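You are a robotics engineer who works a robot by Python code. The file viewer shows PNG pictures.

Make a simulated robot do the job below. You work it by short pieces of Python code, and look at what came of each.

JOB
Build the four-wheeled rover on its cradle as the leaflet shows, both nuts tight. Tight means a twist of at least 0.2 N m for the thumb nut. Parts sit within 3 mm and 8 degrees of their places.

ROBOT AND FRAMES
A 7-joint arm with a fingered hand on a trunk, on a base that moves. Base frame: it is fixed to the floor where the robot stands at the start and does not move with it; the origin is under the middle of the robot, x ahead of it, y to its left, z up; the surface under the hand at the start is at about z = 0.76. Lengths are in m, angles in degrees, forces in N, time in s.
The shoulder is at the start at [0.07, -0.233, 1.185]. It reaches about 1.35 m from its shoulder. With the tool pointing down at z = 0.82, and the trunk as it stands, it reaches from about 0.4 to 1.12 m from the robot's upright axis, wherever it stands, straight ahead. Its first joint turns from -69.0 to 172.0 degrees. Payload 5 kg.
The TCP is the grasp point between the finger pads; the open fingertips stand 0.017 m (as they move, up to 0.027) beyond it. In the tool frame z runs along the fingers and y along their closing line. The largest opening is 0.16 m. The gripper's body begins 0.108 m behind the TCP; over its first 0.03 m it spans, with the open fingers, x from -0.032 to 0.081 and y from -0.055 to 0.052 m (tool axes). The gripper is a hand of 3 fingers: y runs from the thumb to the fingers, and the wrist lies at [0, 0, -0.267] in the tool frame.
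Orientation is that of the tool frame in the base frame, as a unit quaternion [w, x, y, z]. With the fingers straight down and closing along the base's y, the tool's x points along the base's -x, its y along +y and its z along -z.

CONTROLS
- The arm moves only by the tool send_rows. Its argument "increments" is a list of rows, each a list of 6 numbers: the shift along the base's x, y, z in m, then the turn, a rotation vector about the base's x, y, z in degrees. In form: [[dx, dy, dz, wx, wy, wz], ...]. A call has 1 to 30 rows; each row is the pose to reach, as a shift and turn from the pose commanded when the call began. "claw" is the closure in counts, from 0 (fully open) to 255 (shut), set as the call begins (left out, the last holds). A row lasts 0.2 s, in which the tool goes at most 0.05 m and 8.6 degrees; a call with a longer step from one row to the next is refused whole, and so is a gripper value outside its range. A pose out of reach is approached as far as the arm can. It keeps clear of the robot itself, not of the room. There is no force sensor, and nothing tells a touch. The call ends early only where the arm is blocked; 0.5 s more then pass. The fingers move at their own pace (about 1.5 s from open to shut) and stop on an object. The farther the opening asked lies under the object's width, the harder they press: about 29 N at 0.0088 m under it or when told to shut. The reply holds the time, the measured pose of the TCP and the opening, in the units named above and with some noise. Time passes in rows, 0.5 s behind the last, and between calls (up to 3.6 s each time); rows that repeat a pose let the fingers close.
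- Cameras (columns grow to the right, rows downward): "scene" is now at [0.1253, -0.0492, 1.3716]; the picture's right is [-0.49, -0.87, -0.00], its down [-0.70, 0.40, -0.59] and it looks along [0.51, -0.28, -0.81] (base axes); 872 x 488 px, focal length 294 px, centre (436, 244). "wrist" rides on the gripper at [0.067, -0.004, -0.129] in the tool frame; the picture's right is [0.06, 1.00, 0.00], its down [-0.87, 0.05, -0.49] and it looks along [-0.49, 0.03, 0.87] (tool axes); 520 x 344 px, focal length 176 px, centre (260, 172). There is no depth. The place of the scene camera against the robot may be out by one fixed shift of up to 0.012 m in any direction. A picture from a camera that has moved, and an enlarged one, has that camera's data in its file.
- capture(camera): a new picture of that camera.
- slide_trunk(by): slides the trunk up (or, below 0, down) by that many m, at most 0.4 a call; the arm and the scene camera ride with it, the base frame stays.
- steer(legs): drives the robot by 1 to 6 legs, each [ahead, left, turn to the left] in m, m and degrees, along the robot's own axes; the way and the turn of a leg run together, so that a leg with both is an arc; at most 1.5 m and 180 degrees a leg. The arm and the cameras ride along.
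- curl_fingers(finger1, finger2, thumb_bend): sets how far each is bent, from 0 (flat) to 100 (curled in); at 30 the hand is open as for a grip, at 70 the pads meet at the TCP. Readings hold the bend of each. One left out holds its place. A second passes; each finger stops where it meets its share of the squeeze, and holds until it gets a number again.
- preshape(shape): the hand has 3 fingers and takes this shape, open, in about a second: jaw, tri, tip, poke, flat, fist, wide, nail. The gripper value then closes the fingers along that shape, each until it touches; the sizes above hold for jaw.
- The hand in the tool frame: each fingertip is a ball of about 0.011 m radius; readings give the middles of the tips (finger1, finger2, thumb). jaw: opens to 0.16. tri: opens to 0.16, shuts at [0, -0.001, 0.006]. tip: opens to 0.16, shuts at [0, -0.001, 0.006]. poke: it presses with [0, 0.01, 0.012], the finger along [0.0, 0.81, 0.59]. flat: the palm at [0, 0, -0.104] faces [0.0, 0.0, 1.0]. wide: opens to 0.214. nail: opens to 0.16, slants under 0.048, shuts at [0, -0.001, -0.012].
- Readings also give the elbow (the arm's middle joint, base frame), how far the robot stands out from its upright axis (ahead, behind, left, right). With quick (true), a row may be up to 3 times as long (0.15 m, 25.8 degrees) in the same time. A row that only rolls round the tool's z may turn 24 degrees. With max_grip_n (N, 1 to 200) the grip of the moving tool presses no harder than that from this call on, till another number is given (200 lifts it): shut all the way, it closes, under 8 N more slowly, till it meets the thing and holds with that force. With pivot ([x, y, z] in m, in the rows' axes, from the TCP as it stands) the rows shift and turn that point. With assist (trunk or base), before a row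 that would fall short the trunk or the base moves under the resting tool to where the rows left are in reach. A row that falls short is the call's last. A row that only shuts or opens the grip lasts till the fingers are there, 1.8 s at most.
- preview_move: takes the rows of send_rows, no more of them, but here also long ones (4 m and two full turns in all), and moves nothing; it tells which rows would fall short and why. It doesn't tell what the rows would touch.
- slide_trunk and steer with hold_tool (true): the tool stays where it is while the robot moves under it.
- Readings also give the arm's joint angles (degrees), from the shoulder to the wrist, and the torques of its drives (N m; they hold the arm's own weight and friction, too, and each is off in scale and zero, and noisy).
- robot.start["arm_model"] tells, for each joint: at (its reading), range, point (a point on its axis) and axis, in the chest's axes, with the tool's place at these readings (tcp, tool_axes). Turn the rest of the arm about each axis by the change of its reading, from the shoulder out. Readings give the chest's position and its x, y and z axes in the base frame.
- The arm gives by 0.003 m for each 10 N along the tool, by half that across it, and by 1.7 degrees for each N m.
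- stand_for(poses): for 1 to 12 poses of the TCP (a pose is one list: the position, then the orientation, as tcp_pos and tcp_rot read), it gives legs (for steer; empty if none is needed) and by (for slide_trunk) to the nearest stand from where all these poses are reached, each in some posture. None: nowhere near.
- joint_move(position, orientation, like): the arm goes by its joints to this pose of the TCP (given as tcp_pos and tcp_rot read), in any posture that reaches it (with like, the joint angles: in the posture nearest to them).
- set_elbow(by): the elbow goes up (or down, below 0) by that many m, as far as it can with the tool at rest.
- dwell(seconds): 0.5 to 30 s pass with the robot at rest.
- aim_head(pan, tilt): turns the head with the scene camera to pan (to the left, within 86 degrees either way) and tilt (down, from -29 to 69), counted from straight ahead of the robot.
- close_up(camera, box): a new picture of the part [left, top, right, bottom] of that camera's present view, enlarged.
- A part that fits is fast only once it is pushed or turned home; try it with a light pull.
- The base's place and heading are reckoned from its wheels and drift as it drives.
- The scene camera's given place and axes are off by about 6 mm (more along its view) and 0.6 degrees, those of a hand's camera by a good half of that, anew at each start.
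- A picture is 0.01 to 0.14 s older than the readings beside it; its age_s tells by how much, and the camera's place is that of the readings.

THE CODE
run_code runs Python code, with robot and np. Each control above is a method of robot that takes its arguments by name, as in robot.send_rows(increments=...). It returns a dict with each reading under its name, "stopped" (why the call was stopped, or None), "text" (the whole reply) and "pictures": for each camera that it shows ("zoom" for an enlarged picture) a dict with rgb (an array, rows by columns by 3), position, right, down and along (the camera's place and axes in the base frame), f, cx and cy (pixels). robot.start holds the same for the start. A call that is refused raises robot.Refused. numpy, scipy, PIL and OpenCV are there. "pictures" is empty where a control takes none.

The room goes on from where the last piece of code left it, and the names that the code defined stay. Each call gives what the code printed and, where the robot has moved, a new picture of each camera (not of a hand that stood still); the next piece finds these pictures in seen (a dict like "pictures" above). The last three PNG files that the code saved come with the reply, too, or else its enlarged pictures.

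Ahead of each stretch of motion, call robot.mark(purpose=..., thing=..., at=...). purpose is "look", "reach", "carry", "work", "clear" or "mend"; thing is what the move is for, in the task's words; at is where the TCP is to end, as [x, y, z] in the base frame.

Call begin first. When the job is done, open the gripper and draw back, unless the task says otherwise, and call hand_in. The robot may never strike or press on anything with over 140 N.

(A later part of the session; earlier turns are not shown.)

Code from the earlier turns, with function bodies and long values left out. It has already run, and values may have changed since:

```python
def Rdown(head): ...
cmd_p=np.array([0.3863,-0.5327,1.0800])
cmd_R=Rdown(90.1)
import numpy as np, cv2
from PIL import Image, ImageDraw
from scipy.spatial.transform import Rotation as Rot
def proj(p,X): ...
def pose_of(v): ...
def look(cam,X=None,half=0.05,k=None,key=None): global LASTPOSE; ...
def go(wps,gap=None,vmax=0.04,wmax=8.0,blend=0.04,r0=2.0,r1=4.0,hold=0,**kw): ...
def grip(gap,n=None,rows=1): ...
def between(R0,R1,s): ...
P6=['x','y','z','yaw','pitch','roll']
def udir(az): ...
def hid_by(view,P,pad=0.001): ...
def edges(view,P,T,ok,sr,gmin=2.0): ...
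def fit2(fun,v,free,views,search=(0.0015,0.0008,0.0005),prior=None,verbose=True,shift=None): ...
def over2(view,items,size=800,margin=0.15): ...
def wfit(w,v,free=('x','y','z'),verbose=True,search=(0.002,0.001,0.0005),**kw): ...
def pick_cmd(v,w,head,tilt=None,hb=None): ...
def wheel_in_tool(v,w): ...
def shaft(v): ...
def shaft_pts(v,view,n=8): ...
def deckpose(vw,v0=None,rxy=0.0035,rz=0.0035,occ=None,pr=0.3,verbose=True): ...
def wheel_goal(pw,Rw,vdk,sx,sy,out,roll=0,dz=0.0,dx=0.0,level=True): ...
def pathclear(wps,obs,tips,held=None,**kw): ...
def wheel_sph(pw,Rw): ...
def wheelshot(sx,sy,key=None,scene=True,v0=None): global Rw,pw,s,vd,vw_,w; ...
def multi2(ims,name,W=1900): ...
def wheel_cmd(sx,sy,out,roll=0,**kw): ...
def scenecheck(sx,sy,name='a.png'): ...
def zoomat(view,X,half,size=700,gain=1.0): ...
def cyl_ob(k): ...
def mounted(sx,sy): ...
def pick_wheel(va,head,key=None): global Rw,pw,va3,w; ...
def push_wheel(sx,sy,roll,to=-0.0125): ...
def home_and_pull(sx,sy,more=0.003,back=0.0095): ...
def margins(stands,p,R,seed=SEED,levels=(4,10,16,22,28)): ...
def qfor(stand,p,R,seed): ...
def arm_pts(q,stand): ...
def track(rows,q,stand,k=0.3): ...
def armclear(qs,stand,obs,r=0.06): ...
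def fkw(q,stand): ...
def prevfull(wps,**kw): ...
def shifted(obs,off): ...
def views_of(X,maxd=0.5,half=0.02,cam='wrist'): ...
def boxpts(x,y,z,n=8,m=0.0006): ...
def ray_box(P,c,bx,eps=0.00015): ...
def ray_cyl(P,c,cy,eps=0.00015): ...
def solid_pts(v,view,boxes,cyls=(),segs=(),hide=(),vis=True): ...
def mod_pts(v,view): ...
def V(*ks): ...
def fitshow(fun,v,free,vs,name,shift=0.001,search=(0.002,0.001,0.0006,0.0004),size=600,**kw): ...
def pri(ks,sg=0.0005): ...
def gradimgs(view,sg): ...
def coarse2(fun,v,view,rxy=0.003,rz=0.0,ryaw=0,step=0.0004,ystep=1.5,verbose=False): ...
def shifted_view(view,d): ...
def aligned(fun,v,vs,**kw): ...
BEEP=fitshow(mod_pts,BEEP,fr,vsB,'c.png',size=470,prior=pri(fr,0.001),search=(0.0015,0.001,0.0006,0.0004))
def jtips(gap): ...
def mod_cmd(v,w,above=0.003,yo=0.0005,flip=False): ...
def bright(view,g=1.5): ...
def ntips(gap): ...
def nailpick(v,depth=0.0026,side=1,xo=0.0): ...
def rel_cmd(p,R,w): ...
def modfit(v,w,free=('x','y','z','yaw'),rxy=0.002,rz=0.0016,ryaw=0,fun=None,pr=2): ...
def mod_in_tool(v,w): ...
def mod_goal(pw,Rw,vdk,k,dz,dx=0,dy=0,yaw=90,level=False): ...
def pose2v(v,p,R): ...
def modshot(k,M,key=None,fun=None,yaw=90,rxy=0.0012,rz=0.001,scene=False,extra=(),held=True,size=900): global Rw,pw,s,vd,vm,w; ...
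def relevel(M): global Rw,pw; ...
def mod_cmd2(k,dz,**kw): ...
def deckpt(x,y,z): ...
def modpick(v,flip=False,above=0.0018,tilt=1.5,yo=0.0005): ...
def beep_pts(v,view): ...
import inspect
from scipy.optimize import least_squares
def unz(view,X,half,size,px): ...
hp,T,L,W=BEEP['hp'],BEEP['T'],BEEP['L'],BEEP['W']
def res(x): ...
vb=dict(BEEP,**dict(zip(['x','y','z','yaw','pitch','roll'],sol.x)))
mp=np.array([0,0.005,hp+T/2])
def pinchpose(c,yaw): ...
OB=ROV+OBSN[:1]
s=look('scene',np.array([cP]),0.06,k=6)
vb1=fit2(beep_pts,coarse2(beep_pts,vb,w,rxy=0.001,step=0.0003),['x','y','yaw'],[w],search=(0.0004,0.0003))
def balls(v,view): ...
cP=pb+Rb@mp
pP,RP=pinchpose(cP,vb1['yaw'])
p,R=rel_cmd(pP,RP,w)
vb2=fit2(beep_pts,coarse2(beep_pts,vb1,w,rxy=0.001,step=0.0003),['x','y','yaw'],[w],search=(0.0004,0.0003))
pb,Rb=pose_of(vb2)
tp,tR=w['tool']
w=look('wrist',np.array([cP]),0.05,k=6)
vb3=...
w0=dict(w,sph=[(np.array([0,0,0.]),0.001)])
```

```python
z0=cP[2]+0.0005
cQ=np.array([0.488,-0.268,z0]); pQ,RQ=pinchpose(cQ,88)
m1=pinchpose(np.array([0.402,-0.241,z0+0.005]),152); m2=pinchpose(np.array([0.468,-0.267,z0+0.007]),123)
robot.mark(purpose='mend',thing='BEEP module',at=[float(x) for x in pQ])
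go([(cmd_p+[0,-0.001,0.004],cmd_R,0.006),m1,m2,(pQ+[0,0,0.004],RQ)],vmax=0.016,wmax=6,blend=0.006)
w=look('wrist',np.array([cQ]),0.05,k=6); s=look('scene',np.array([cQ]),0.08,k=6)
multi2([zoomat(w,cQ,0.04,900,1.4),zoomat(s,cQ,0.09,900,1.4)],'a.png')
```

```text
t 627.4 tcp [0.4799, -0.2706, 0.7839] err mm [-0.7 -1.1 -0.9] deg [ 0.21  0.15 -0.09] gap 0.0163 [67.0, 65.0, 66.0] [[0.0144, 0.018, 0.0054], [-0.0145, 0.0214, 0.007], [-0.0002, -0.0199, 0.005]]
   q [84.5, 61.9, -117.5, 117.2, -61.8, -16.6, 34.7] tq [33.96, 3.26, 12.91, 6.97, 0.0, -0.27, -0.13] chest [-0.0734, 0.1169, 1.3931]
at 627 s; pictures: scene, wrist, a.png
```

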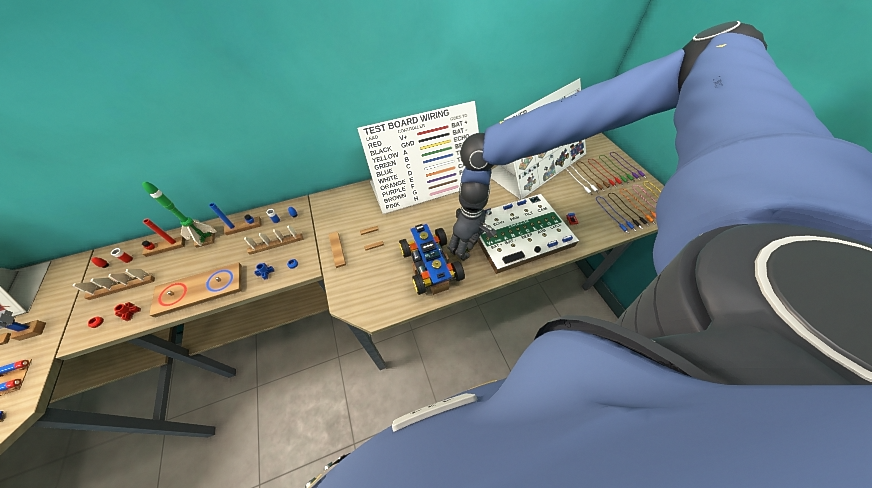

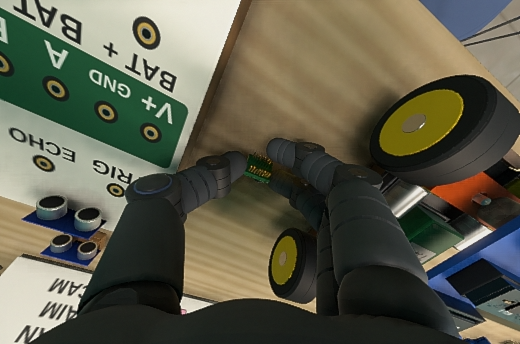

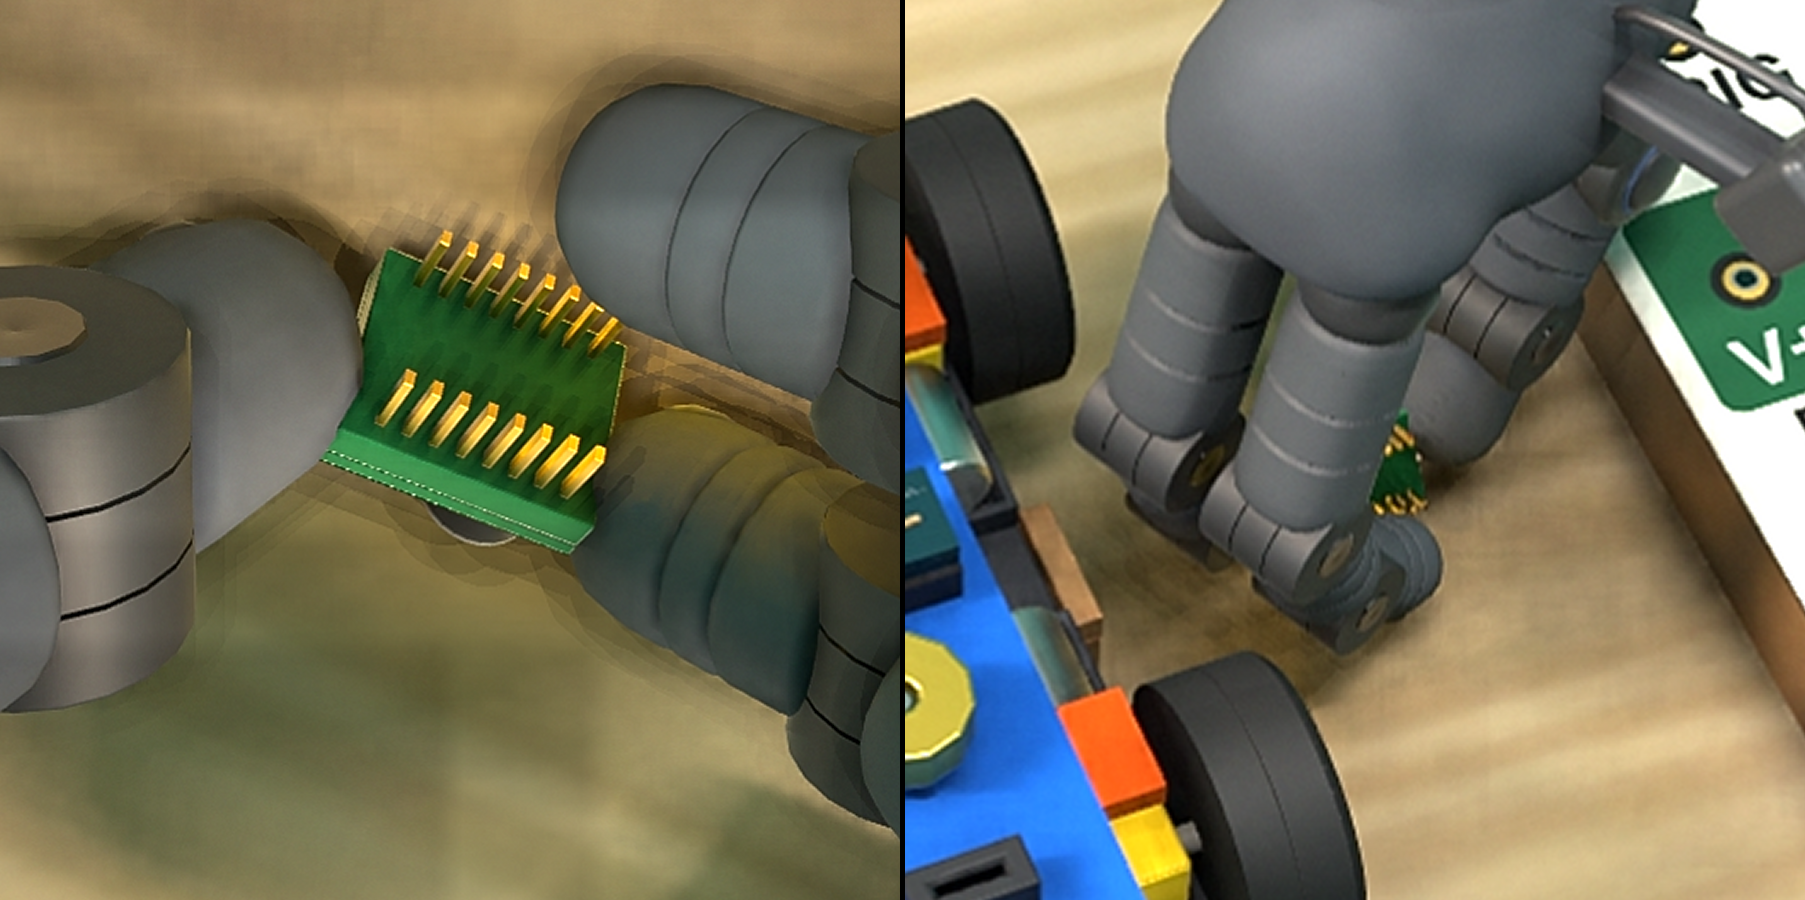

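```python
import itertools,time
def flipsim(paths,speed=0.03,Tend=0.5,dt=1.5e-4,nail=(0.001,-0.0125),dzs=(-0.001,0,0.001),dxs=(-0.0012,0.0012)):
    par=np.array(list(itertools.product(range(len(paths)),(0.3,0.5,0.8,1.1),(0.7,1.3),dxs,dzs,(0.0105,0.012)))); n=len(par); ip=par[:,0].astype(int); mt,mf,dx,dz,cz=par[:,1:].T
    m=0.005; I=m*(0.0075**2); k=2500.; c=1.2
    V=np.array([(-10,6.5),(-10,11.9),(10,6.5),(10,11.9),(-4.9,20.9),(6.9,20.9),(-7.8,0),(7.8,0)])*1e-3
    rect=np.array([(-10,10,6.5,11.9),(-4.9,6.9,11.9,20.9)])*1e-3; com=np.c_[np.full(n,0.0003),cz]
    th=np.full(n,np.arctan2(9,-5.1)); 
    def rot(v,th): return np.stack([v[...,0]*np.cos(th)-v[...,1]*np.sin(th),v[...,0]*np.sin(th)+v[...,1]*np.cos(th)],-1)
    X=-rot(V[1]-com,th); v=np.zeros((n,2)); om=np.zeros(n); st=np.zeros((n,8)); sf=np.zeros((n,4)); fmax=np.zeros(n)
    S=[np.r_[0,np.cumsum(np.linalg.norm(np.diff(np.array(p)*1e-3,axis=0),axis=1))] for p in paths]; Tm=max(s[-1] for s in S)/speed+Tend; N=int(Tm/dt); tt=np.arange(N+1)*dt*speed
    PP=np.stack([np.stack([np.interp(tt,s,np.array(p)[:,j]*1e-3) for j in (0,1)],-1) for s,p in zip(S,paths)],1)
    for i in range(N):
        b=PP[i][ip]+np.c_[dx,dz]; vbb=(PP[i+1]-PP[i])[ip]/dt
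        r=rot(V[None]-com[:,None],th[:,None]); pw_=X[:,None]+r; vx=v[:,None,0]-om[:,None]*r[...,1]; vz=v[:,None,1]+om[:,None]*r[...,0]
        fn=np.maximum(0,-k*pw_[...,1]-c*vz)*(pw_[...,1]<0); lim=mt[:,None]*fn; st=np.clip(st-k*vx*dt,-lim,lim); ft=np.clip(st-0.5*c*vx,-lim,lim)
        F=np.c_[ft.sum(1),fn.sum(1)-m*9.81]; Tq=(r[...,0]*fn-r[...,1]*ft).sum(1); j=0
        for off,rad in (((0,0),0.011),(nail,0.0005)):
            q=rot(b+off-X,-th)+com
            for R_ in rect:
                cp=np.c_[np.clip(q[:,0],R_[0],R_[1]),np.clip(q[:,1],R_[2],R_[3])]; d=cp-q; L_=np.linalg.norm(d,axis=1)+1e-12; pen=rad-L_; nn=rot(d/L_[:,None],th); tn=np.c_[-nn[:,1],nn[:,0]]; rr=rot(cp-com,th)
                vr=v+om[:,None]*np.c_[-rr[:,1],rr[:,0]]-vbb; f=np.maximum(0,k*pen-c*(vr*nn).sum(1))*(pen>0); lim=mf*f; vt=(vr*tn).sum(1); sf[:,j]=np.clip(sf[:,j]-k*vt*dt,-lim,lim); g=np.clip(sf[:,j]-0.5*c*vt,-lim,lim)
                FF=nn*f[:,None]+tn*g[:,None]; F+=FF; Tq+=rr[:,0]*FF[:,1]-rr[:,1]*FF[:,0]; fmax=np.maximum(fmax,f); j+=1
        v+=F/m*dt; om+=Tq/I*dt; X+=v*dt; th+=om*dt
    for a in range(len(paths)):
        s_=ip==a; ok=np.abs(np.degrees(th))<5
        print(a,'ok by table mu',[round(ok[s_&(mt==u)].mean(),2) for u in (0.3,0.5,0.8,1.1)],'fmax %.2f'%fmax[s_].max(),'x end',np.percentile(X[s_,0]*1000,[0,50,100]).round(1),'rolls',np.unique((np.degrees(th[s_&~ok])/5).round()*5))
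    return par,th,X,fmax
paths=[[(-29,14),(-25,14.5),(-17,20),(-8,27),(3.5,32),(14,33)],
       [(-29,14),(-26,14.5),(-19,22),(-8,29.5),(3.5,33),(14,33)],
       [(-29,14),(-25,14.5),(-15,19),(-5,26),(5,30.5),(14,32.5)],
       [(-29,14),(-26,14.5),(-19,21),(-7,28),(5,31.5),(18,32.5)]]
t0=time.time(); out=flipsim(paths); print(time.time()-t0)
```

```text
0 ok by table mu [np.float64(0.0), np.float64(0.54), np.float64(0.58), np.float64(0.5)] fmax 1.38 x end [ 5.3 21.4 53.1] rolls [-180.  -20.   10.   15.   20.   25.   65.   70.  120.]
1 ok by table mu [np.float64(0.0), np.float64(0.25), np.float64(0.17), np.float64(0.12)] fmax 2.94 x end [-6.8 20.5 37.2] rolls [-100.  -25.  -15.  -10.   -5.    5.   10.   15.   20.   25.   60.   65.   70.   75.   90.  120.]
2 ok by table mu [np.float64(0.0), np.float64(0.17), np.float64(0.42), np.float64(0.25)] fmax 3.18 x end [10.  22.8 31.6] rolls [-50. -20. -15.  -5.  10.  15.  20.  25.  30.  70.  75. 120.]
3 ok by table mu [np.float64(0.0), np.float64(0.83), np.float64(0.33), np.float64(0.21)] fmax 4.30 x end [13.9 24.4 30.7] rolls [-15. -10.  -5.  20.  30.  35.  65.  70. 120.]
39.72242975234985
at 627 s; pictures: none, as the robot has not moved
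```

```python
src=inspect.getsource(flipsim).replace("k=2500.; c=1.2","k=2000.; c=4.0; H=[]").replace("        v+=F/m*dt;","        if i%100==0: H.append(np.c_[b,X,th])\n        v+=F/m*dt;").replace("return par,th,X,fmax","return par,th,X,fmax,np.array(H)").replace("[round(ok[s_&(mt==u)].mean(),2)","[round(float(ok[s_&(mt==u)].mean()),2)")
exec(src)
def plotsim(out,paths):
    par,th,X,fmax,H=out; im=Image.new('RGB',(450*len(paths),500),'white'); d=ImageDraw.Draw(im)
    for i in range(len(par)):
        a=int(par[i,0]); col={0.3:'red',0.5:'orange',0.8:'green',1.1:'blue'}[par[i,1]]
        d.line([(450*a+20+(t/len(H))*420,400-np.degrees(H[t,i,4])*3) for t in range(len(H))],fill=col)
    for r_ in (0,35,69,90,116): d.line([(0,400-r_*3),(im.width,400-r_*3)],fill='gray'); d.text((2,400-r_*3),str(r_),fill='black')
    im.save('a.png')
t0=time.time(); out=flipsim(paths,dt=1.2e-4); print(time.time()-t0); plotsim(out,paths)
```

```text
0 ok by table mu [0.0, 0.58, 0.67, 0.67] fmax 1.19 x end [ 6.4 22.2 27.2] rolls [ 10.  15.  20.  25.  35.  65.  70. 120.]
1 ok by table mu [0.0, 0.17, 0.25, 0.33] fmax 2.43 x end [-6.8 20.2 25.5] rolls [  5.  10.  15.  20.  25.  30.  35.  60.  65.  70.  75.  90. 120.]
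2 ok by table mu [0.0, 0.21, 0.38, 0.62] fmax 2.65 x end [11.  22.9 30.3] rolls [ 10.  15.  20.  25.  30.  65.  70. 120.]
3 ok by table mu [0.08, 0.75, 0.17, 0.08] fmax 3.43 x end [15.1 24.1 29.7] rolls [-15. -10.  -5.  20.  30.  65.  70. 120.]
53.0747275352478
at 627 s; pictures: a.png
```

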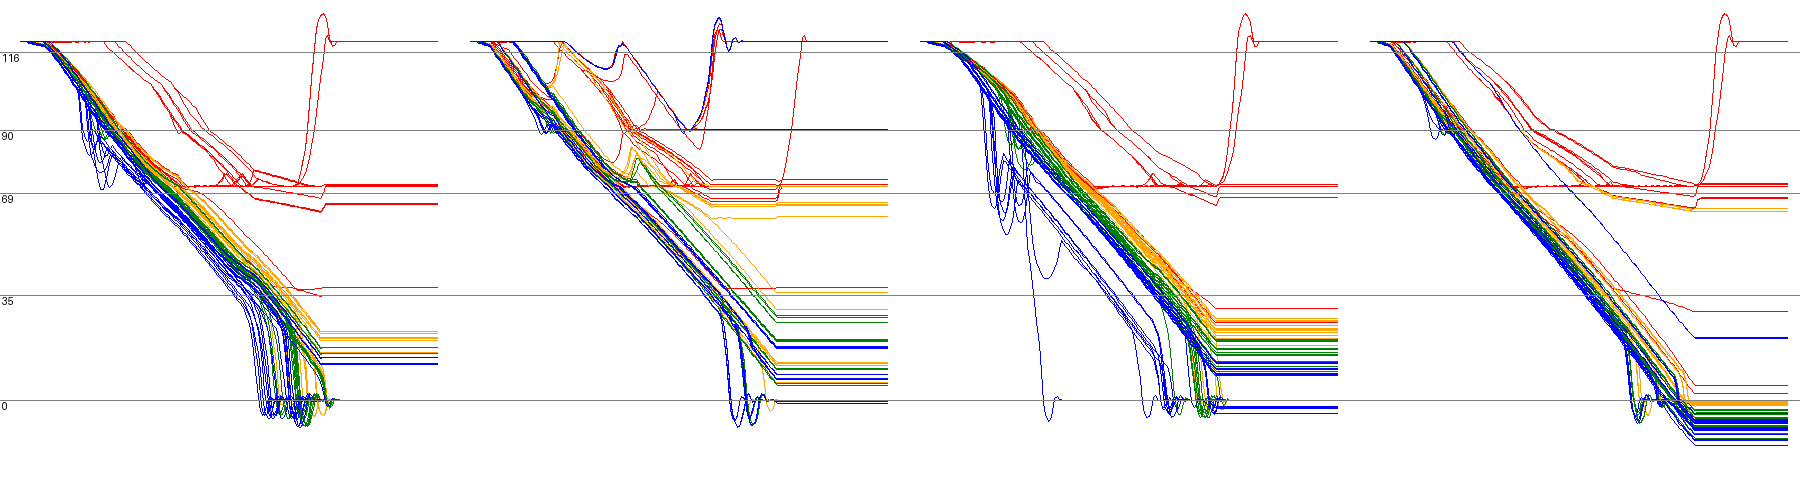

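```python
go([(pQ+[0,0,-0.0003],RQ)],vmax=0.004,r1=2,quiet=True)
grip(0.034,rows=1)
uF=udir(178); RF=Rdown(178); TH=np.array(jtips(0.034)[2])
P0=cQ+uF*0.0045+udir(88)*0.008; P0[2]=0.7603
def thumb_at(a,h,P0_=None,u=None,R=None):
    P0_=P0 if P0_ is None else P0_; u=uF if u is None else u; R=RF if R is None else R
    return P0_+u*a*1e-3+[0,0,h*1e-3]-R@TH,R
pa,_=thumb_at(-31,34)
wps=[(cmd_p+[0,0,0.028],between(RQ,RF,0.03),0.012),((cmd_p+pa)/2*[1,1,0]+[0,0,cmd_p[2]+0.030],between(RQ,RF,0.55)),(pa+[0,0,0.008],RF),(pa,RF)]
c=pathclear(wps,OB,jtips(0.034),vmax=0.02,wmax=8,blend=0.004); print(c.min(0))
robot.mark(purpose='mend',thing='BEEP module',at=[float(x) for x in pa])
if c.min()>=2: go(wps,vmax=0.02,wmax=8,blend=0.004)
w=look('wrist',np.array([cQ]),0.05,k=6); s=look('scene',np.array([cQ]),0.08,k=6)
multi2([zoomat(w,cQ,0.04,900,1.4),zoomat(s,cQ,0.07,900,1.4)],'a.png')
```

```text
t 629.7 tcp [0.4799, -0.2716, 0.7792] err mm [-0.7 -2.1 -1.3] deg [ 0.21  0.15 -0.09] gap 0.0324 [62.0, 61.0, 62.0] [[0.015, 0.0271, 0.0059], [-0.0153, 0.0284, 0.007], [-0.0001, -0.0273, 0.0057]]
   q [84.1, 61.8, -117.5, 116.9, -61.4, -16.7, 34.4] tq [33.64, 3.3, 12.24, 6.63, 0.07, -0.24, -0.18] chest [-0.0734, 0.117, 1.3931]
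[  8  27   9 116  14 113   8]
t 633.3 tcp [0.4847, -0.2607, 0.7978] err mm [-1.1 -0.8 -1.3] deg [0.25 0.24 0.06] gap 0.0325 [62.0, 61.0, 62.0] [[0.0149, 0.0265, 0.0064], [-0.0153, 0.0284, 0.007], [-0.0001, -0.0273, 0.0057]]
   q [88.1, 60.3, -120.7, 117.8, -61.2, -15.4, -34.4] tq [35.23, 1.44, 11.88, 7.06, 0.09, -0.31, -0.12] chest [-0.0729, 0.1176, 1.3974]
at 633 s; pictures: scene, wrist, a.png
```

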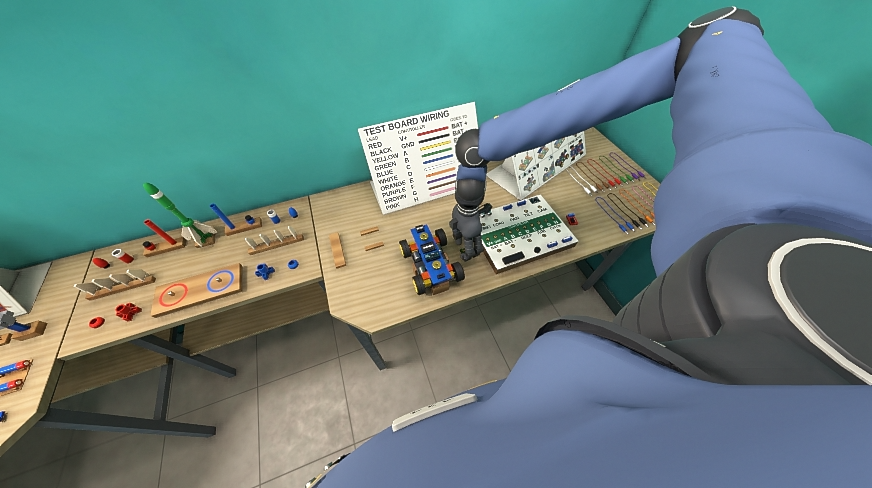

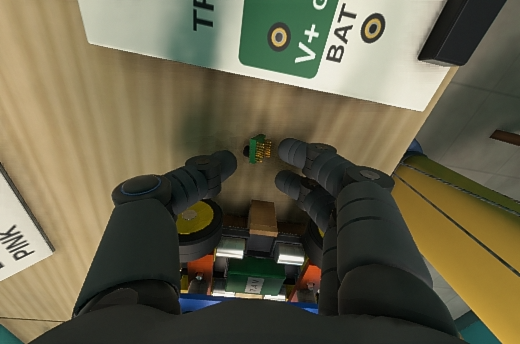

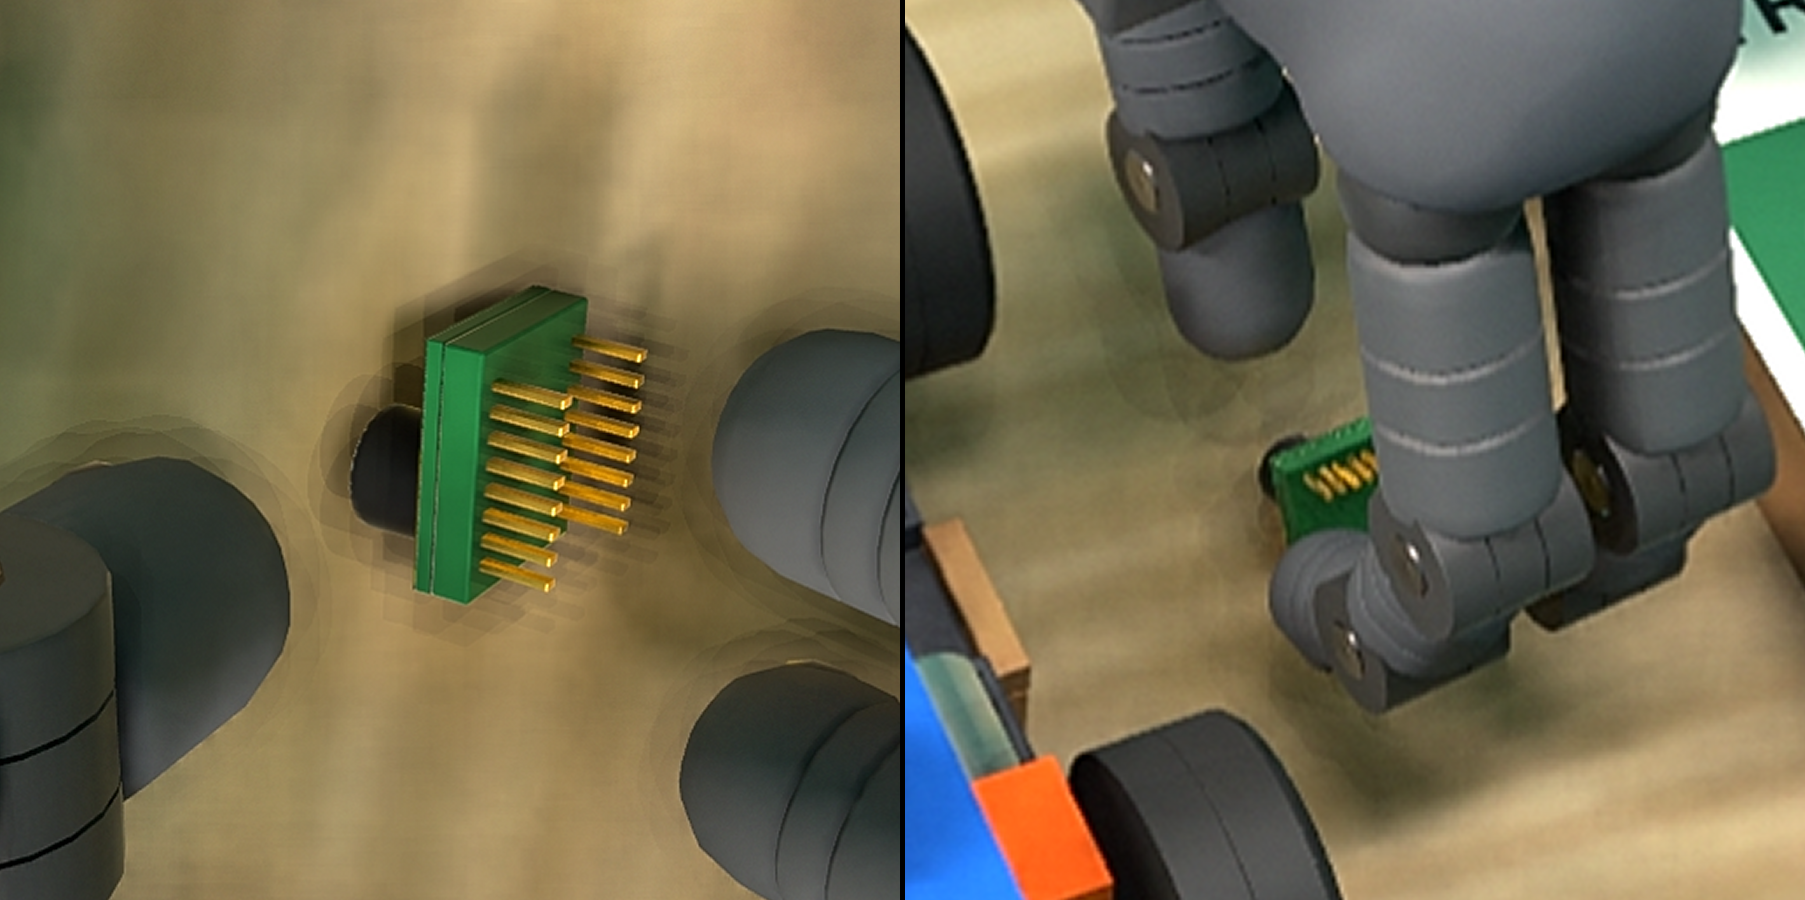

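```python
obs_w=[((-L/2,W/2,hp),(484,352)),((L/2,W/2,hp),(466,604)),((-L/2,W/2,hp+T),(428,340)),((L/2,W/2,hp+T),(415,589)),((-L/2,-W/2,hp),(586,297)),((-L/2,-W/2,hp+T),(537,286)),((-3.5*0.00254,0.0075,0),(569,401)),((3.5*0.00254,0.0075,0),(551,586)),((-3.5*0.00254,-0.0075,0),(644,355)),((3.5*0.00254,-0.0075,0),(624,527))]
def res(x):
    p=x[:3]; R=Rot.from_euler('ZYX',x[3:6],degrees=True).as_matrix(); r=[]
    for m,px in obs_w: r+=list(proj(w,np.array([p+R@np.array(m)]))[0]-unz(w,cQ,0.04,900,px))
    r.append(((p+R@np.array([0,-W/2,hp+T]))[2]-0.7603)*3000); r.append(x[4]*2)
    return r
sol=least_squares(res,[0.478,-0.266,0.774,88,0,116],x_scale=[1e-3]*3+[1]*3); print(sol.x,np.round(sol.fun,1))
vb=dict(BEEP,**dict(zip(['x','y','z','yaw','pitch','roll'],sol.x)))
pb,Rb=pose_of(vb); P0=pb+Rb@np.array([0.0045,-W/2,hp+T]); print(P0); P0[2]=0.7603
uF=udir(vb['yaw']+90); RF=Rdown(vb['yaw']+90); tp,tR=w['tool']; d=tp+tR@TH-P0; print('thumb along,side,height',d@uF*1000,d@udir(vb['yaw'])*1000,d[2]*1000,'tool-cmd',tp-cmd_p)
w0=dict(w,sph=[(np.array([0,0,0.]),0.001)])
multi2([over2(bright(w0),[(beep_pts,vb),(balls,dict(tips=jtips(0.034)))],900,0.2)],'a.png')
```

```text
[  0.475   -0.2663   0.7746  87.2342   0.0707 118.1885] [ 1.2  0.9  1.6  2.2  1.  -0.5  0.9  1.3  2.8 -0.4  0.8 -1.2 -2.1 -1.6 -1.7  0.3 -2.4 -2.2 -2.3  1.4 -0.5  0.1]
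[ 0.4811 -0.2621  0.7601]
thumb along,side,height -31.44009973936577 1.7653335332214786 33.2206031344503 tool-cmd [-0.0022 -0.0009 -0.0007]
at 633 s; pictures: a.png
```

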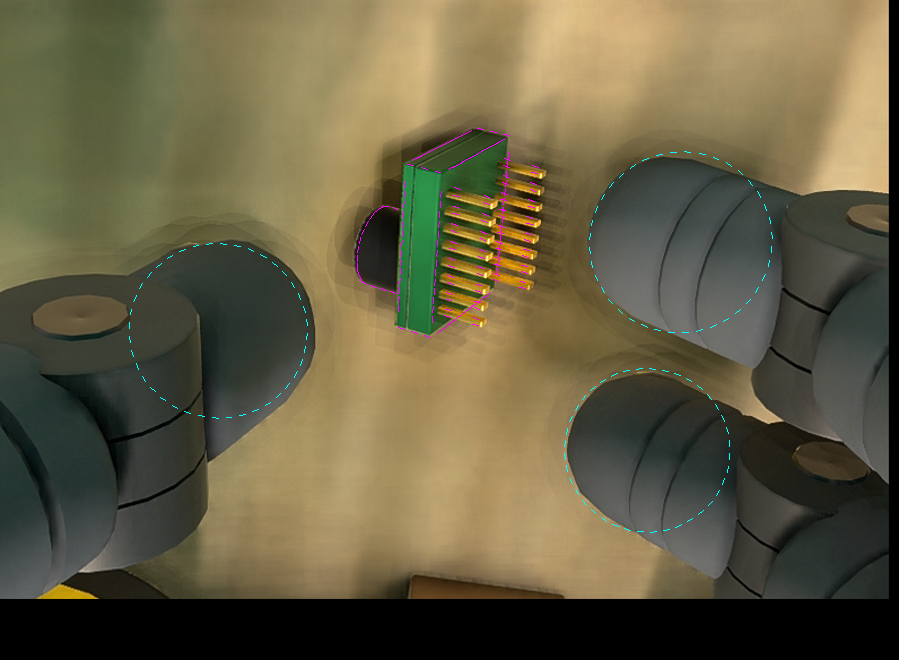

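```python
TH=np.array([0,-0.0282,0.0048]); RF=Rdown(vb['yaw']+90)@Rot.from_euler('x',-2,degrees=True).as_matrix(); print('finger height over thumb',((RF@(np.array([0,0.0275,0.006])-TH))[2])*1000)
if (RF@np.array([0,1,0]))[2]<0: raise SystemExit
offc=cmd_p-w['tool'][0]
def T_(a,h,v=0.004): p,R=thumb_at(a,h); return (p+offc,R,v)
robot.mark(purpose='mend',thing='BEEP module',at=[float(x) for x in T_(14,33)[0]])
go([T_(-30.5,14.1,0.008),T_(-25.5,14.3),T_(-16.5,19.4),T_(-7,26.2)],vmax=0.004,blend=0.001,r1=2)
cQ=P0+uF*0.005+[0,0,0.012]
w=look('wrist',np.array([cQ]),0.05,k=6); s=look('scene',np.array([cQ]),0.08,k=6)
multi2([zoomat(w,cQ,0.04,900,1.4),zoomat(s,cQ,0.06,900,1.4)],'a.png')
tp,tR=w['tool']; d=tp+tR@TH-P0; print('thumb along,side,height',d@uF*1000,d@udir(vb['yaw'])*1000,d[2]*1000)
```

```text
finger height over thumb 0.7446329739063885
t 635.9 tcp [0.4636, -0.2604, 0.7919] err mm [ 1.3 -0.3 -1. ] deg [ 0.03 -0.14  0.17] gap 0.0325 [62.0, 61.0, 62.0] [[0.0149, 0.0265, 0.0064], [-0.0153, 0.0284, 0.007], [-0.0001, -0.0273, 0.0057]]
   q [86.9, 61.0, -120.6, 118.9, -61.9, -15.4, -33.1] tq [34.04, 2.1, 12.4, 6.98, -0.08, -0.16, -0.1] chest [-0.0731, 0.1176, 1.3974]
thumb along,side,height -8.404204687339474 0.9276573367170645 25.402703568504048
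at 636 s; pictures: scene, wrist, a.png
```

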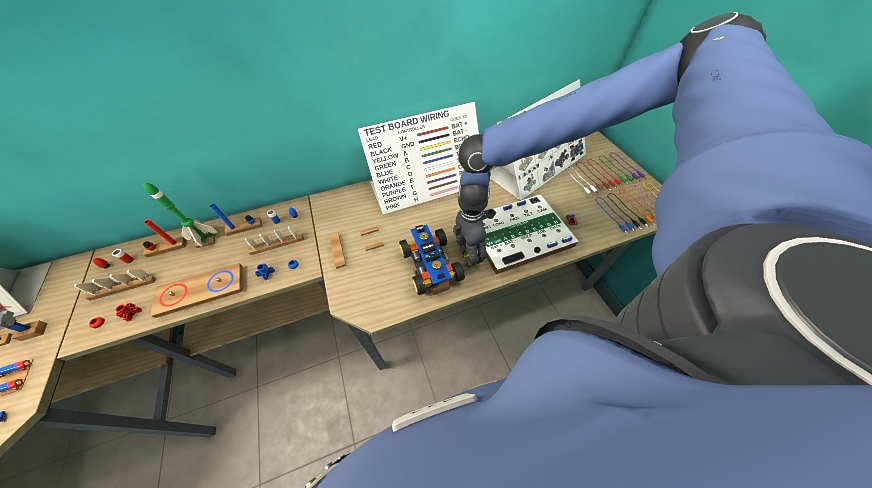

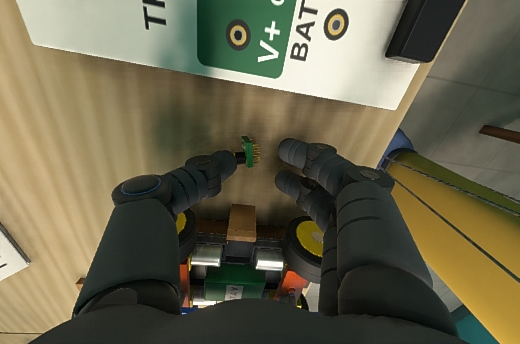

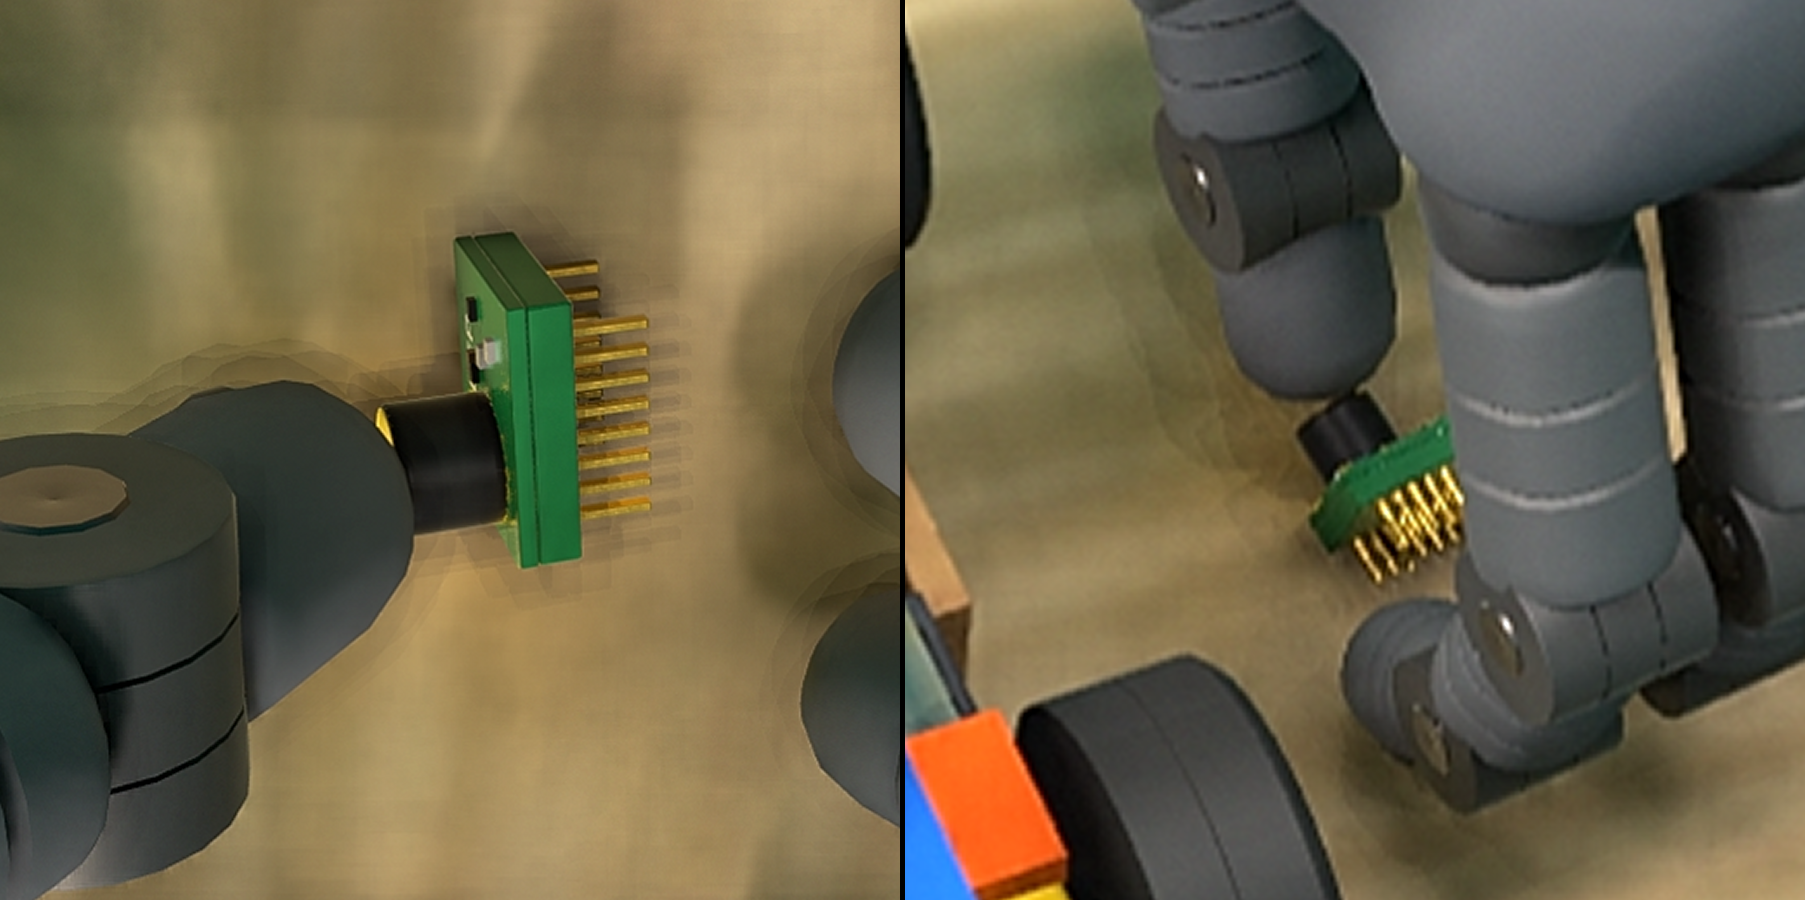

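```python
obs_w=[((-L/2,W/2,hp),(570,302)),((L/2,W/2,hp),(581,557)),((-L/2,W/2,hp+T),(507,308)),((L/2,W/2,hp+T),(521,568)),((-L/2,-W/2,hp),(513,232)),((-L/2,-W/2,hp+T),(455,239)),((-3.5*0.00254,0.0075,0),(648,321)),((3.5*0.00254,0.0075,0),(650,504)),((-3.5*0.00254,-0.0075,0),(598,266))]
def res(x):
    p=x[:3]; R=Rot.from_euler('ZYX',x[3:6],degrees=True).as_matrix(); r=[]
    for m,px in obs_w: r+=list(proj(w,np.array([p+R@np.array(m)]))[0]-unz(w,cQ,0.04,900,px))
    r.append((min((p+R@np.array([0,-W/2,hp]))[2],(p+R@np.array([0,-0.0078,0]))[2])-0.7603)*3000); r.append(x[4]*2)
    return r
sol=least_squares(res,[0.465,-0.266,0.768,95,0,70],x_scale=[1e-3]*3+[1]*3); print(sol.x,np.round(sol.fun,1))
vb=dict(BEEP,**dict(zip(['x','y','z','yaw','pitch','roll'],sol.x)))
pb,Rb=pose_of(vb); tp,tR=w['tool']; cb=tp+tR@TH; print('thumb in module frame',(Rb.T@(cb-pb)*1000).round(1))
P1=pb+Rb@np.array([0.0045,-0.0078,0]); print('pivot',P1,(P1-P0)@uF*1000)
```

```text
[ 0.461  -0.2663  0.7679 92.0498 -0.4034 75.0151] [ 1.7 -0.7  1.7  2.6  0.2  0.4  1.3  1.8  2.1 -1.   1.3 -1.3 -3.8 -2.  -2.4  1.9 -2.2 -1.4 -1.1 -0.8]
thumb in module frame [ 3.9  9.8 32.4]
pivot [ 0.4628 -0.2617  0.7604] 18.27717913269304
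at 636 s; pictures: none, as the robot has not moved
```

```python
w0=dict(w,sph=[(cb,0.011)]+w['sph'][36:42])
vb4=fit2(beep_pts,vb,P6,[w0],search=(0.0004,0.0003,0.0002),prior=dict(pitch=0.5))
pb,Rb=pose_of(vb4); print('thumb in module frame',(Rb.T@(cb-pb)*1000).round(1),'low z',(pb+Rb@np.array([0,-W/2,hp]))[2],(pb+Rb@np.array([0,-0.0078,0]))[2])
multi2([over2(bright(dict(w,sph=[(np.zeros(3),0.001)])),[(beep_pts,vb4),(balls,dict(tips=[TH]))],900,0.2),over2(bright(dict(s,sph=[(np.zeros(3),0.001)])),[(beep_pts,vb4),(balls,dict(tips=[TH]))],900,0.2)],'b.png')
src2=src.replace("(0.3,0.5,0.8,1.1),(0.7,1.3)","(0.3,0.35,0.4,0.5),(0.6,0.8,1.0,1.3)").replace("for u in (0.3,0.5,0.8,1.1)","for u in (0.3,0.35,0.4,0.5)").replace("ok=np.abs(np.degrees(th))<5","ok=np.abs(np.degrees(th))<33")
exec(src2)
h1=[(-30.5,13.6),(-26,13.8),(-17.5,18.7),(-8.4,25.4)]
paths=[h1+[(2,30.3),(10,32.3),(19,33)],h1+[(8,29.5),(18,32),(26,32.8)],h1+[(-6,24.4),(6,28.5),(16,31.5),(24,32.5)]]
out=flipsim(paths,dt=1.2e-4,Tend=0.3,dxs=(0,),dzs=(-0.0007,0,0.0007)); par,th,X,fmax,H=out
i=np.argmin(np.linalg.norm(H[:,np.where((par[:,0]==0)&(par[:,4]==0))[0][0],:2]-[-0.0084,0.0254],axis=1))
for mt in (0.3,0.35,0.4,0.5):
    for mf in (0.6,0.8,1.0,1.3):
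        k=(par[:,1]==mt)&(par[:,2]==mf); k0=k&(par[:,0]==0)
        print(mt,mf,'roll now',np.degrees(H[i,k0,4]).round(),'ok',[round(float((np.abs(np.degrees(th[k&(par[:,0]==a)]))<33).mean()),2) for a in range(len(paths))])
```

```text
x=0.46137(0.03) y=-0.26562(0.15) z=0.76652(0.35) yaw=91.37(0.12) pitch=0.23(0.16) roll=73.84(0.15) | [(128, 0.066)] 
thumb in module frame [ 3.3 10.6 32.5] low z 0.7587464125008194 0.7590284313087359
0 ok by table mu [0.12, 0.5, 0.92, 1.0] fmax 1.01 x end [15.4 26.4 30.1] rolls [ 65.  70. 120.]
1 ok by table mu [0.08, 0.5, 0.83, 1.0] fmax 1.54 x end [24.3 32.7 39.6] rolls [ 65.  70. 120.]
2 ok by table mu [0.08, 0.5, 0.88, 1.0] fmax 1.01 x end [23.6 32.5 39.9] rolls [70. 80.]
0.3 0.6 roll now [ 72. 107.  73. 105. 101. 101.] ok [0.0, 0.0, 0.0]
0.3 0.8 roll now [ 72. 107.  73. 105.  73. 101.] ok [0.0, 0.0, 0.0]
0.3 1.0 roll now [ 72. 107.  73. 105.  73. 102.] ok [0.17, 0.0, 0.0]
0.3 1.3 roll now [ 72.  72.  73.  73.  73. 102.] ok [0.33, 0.33, 0.33]
0.35 0.6 roll now [ 71. 107.  72. 105.  73. 101.] ok [0.5, 0.5, 0.5]
0.35 0.8 roll now [ 72.  72.  72. 105.  73. 101.] ok [0.5, 0.5, 0.5]
0.35 1.0 roll now [72. 72. 72. 73. 73. 73.] ok [0.5, 0.5, 0.5]
0.35 1.3 roll now [72. 72. 72. 73. 73. 73.] ok [0.5, 0.5, 0.5]
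0.4 0.6 roll now [ 71.  72.  72. 105.  73. 101.] ok [0.67, 0.5, 0.67]
0.4 0.8 roll now [72. 72. 72. 72. 73. 73.] ok [1.0, 0.83, 0.83]
0.4 1.0 roll now [72. 72. 72. 72. 73. 73.] ok [1.0, 1.0, 1.0]
0.4 1.3 roll now [72. 72. 72. 72. 73. 73.] ok [1.0, 1.0, 1.0]
0.5 0.6 roll now [70. 71. 71. 72. 72. 72.] ok [1.0, 1.0, 1.0]
0.5 0.8 roll now [71. 71. 72. 72. 72. 72.] ok [1.0, 1.0, 1.0]
0.5 1.0 roll now [71. 71. 72. 72. 72. 72.] ok [1.0, 1.0, 1.0]
0.5 1.3 roll now [71. 71. 72. 72. 72. 72.] ok [1.0, 1.0, 1.0]
at 636 s; pictures: b.png
```

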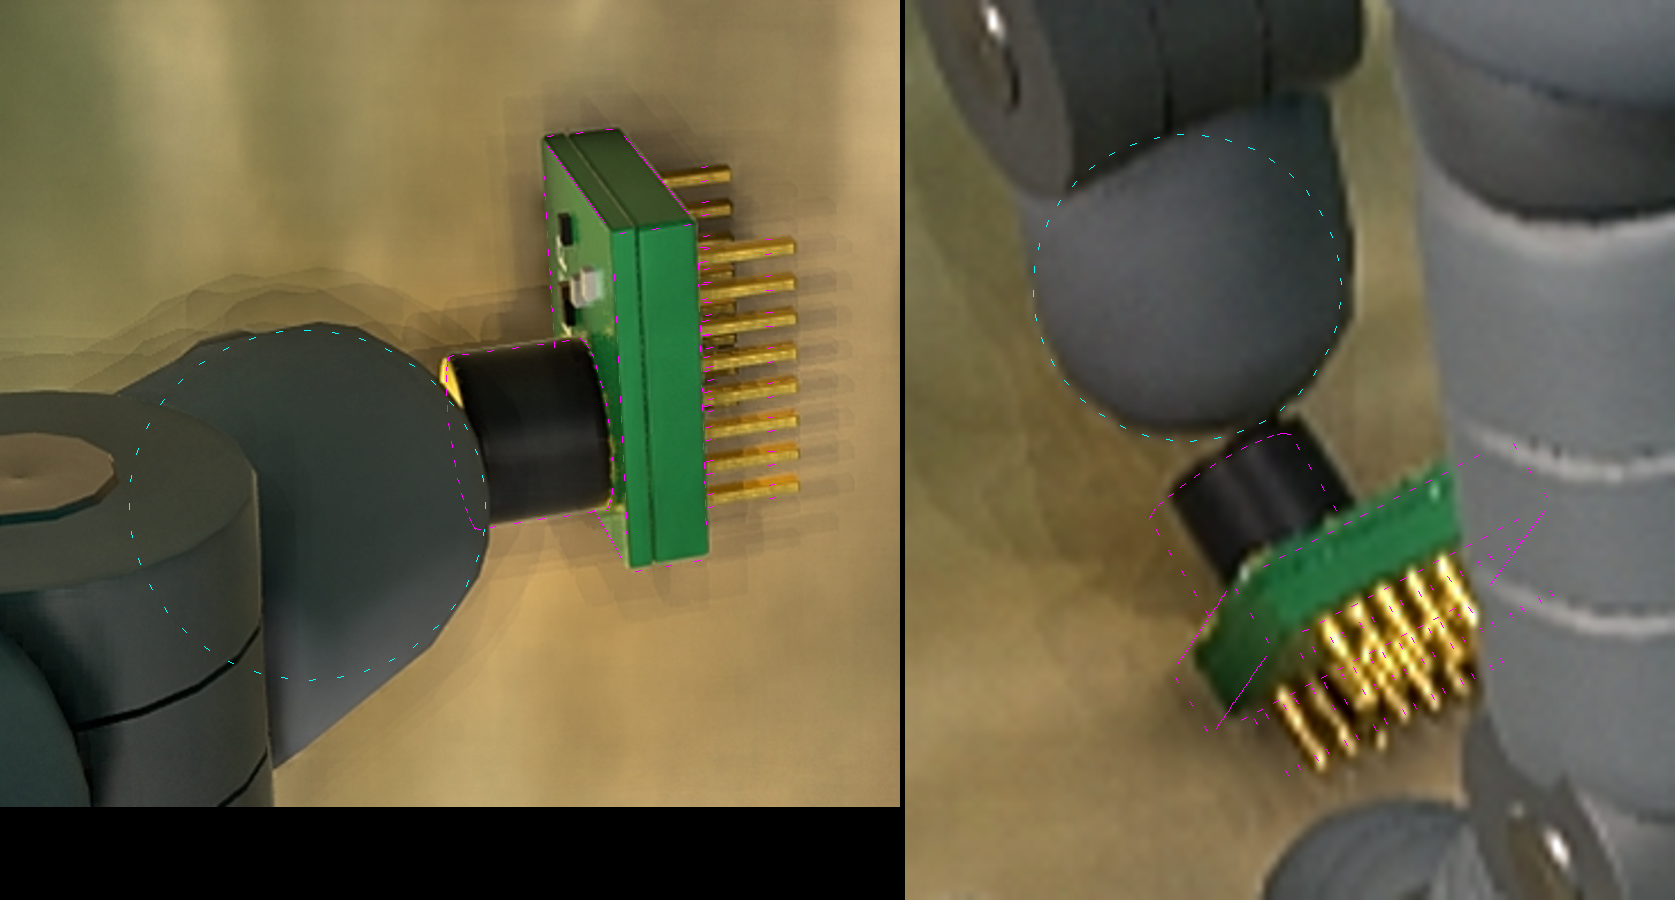

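```python
def rel_(a,h,v=0.003,az=180): return (base_p+udir(az)*a*1e-3+[0,0,h*1e-3],cmd_R,v)
base_p=cmd_p.copy()
go([rel_(11,3.8)],vmax=0.003,blend=0.001,r0=1,r1=1.5)
cQ=cQ+uF*0.014
w=look('wrist',np.array([cQ]),0.05,k=6); s=look('scene',np.array([cQ]),0.08,k=6)
multi2([zoomat(w,cQ,0.04,900,1.4),zoomat(s,cQ,0.06,900,1.4)],'a.png')
tp,tR=w['tool']; d=tp+tR@TH-P0; print('thumb along,side,height',d@uF*1000,d@udir(87)*1000,d[2]*1000)
```

```text
t 637.4 tcp [0.4498, -0.262, 0.7954] err mm [-1.5 -1.9 -1.3] deg [ 0.11 -0.22  0.17] gap 0.0326 [62.0, 61.0, 62.0] [[0.0149, 0.0265, 0.0064], [-0.0153, 0.0284, 0.007], [0.0, -0.0293, 0.0054]]
   q [88.6, 61.6, -122.4, 120.7, -61.6, -15.7, -32.2] tq [31.93, 1.4, 11.37, 7.59, 0.02, -0.24, -0.12] chest [-0.0729, 0.1164, 1.3952]
thumb along,side,height 2.744526003457521 0.06775351014467522 29.784835767478036
at 637 s; pictures: scene, wrist, a.png
```

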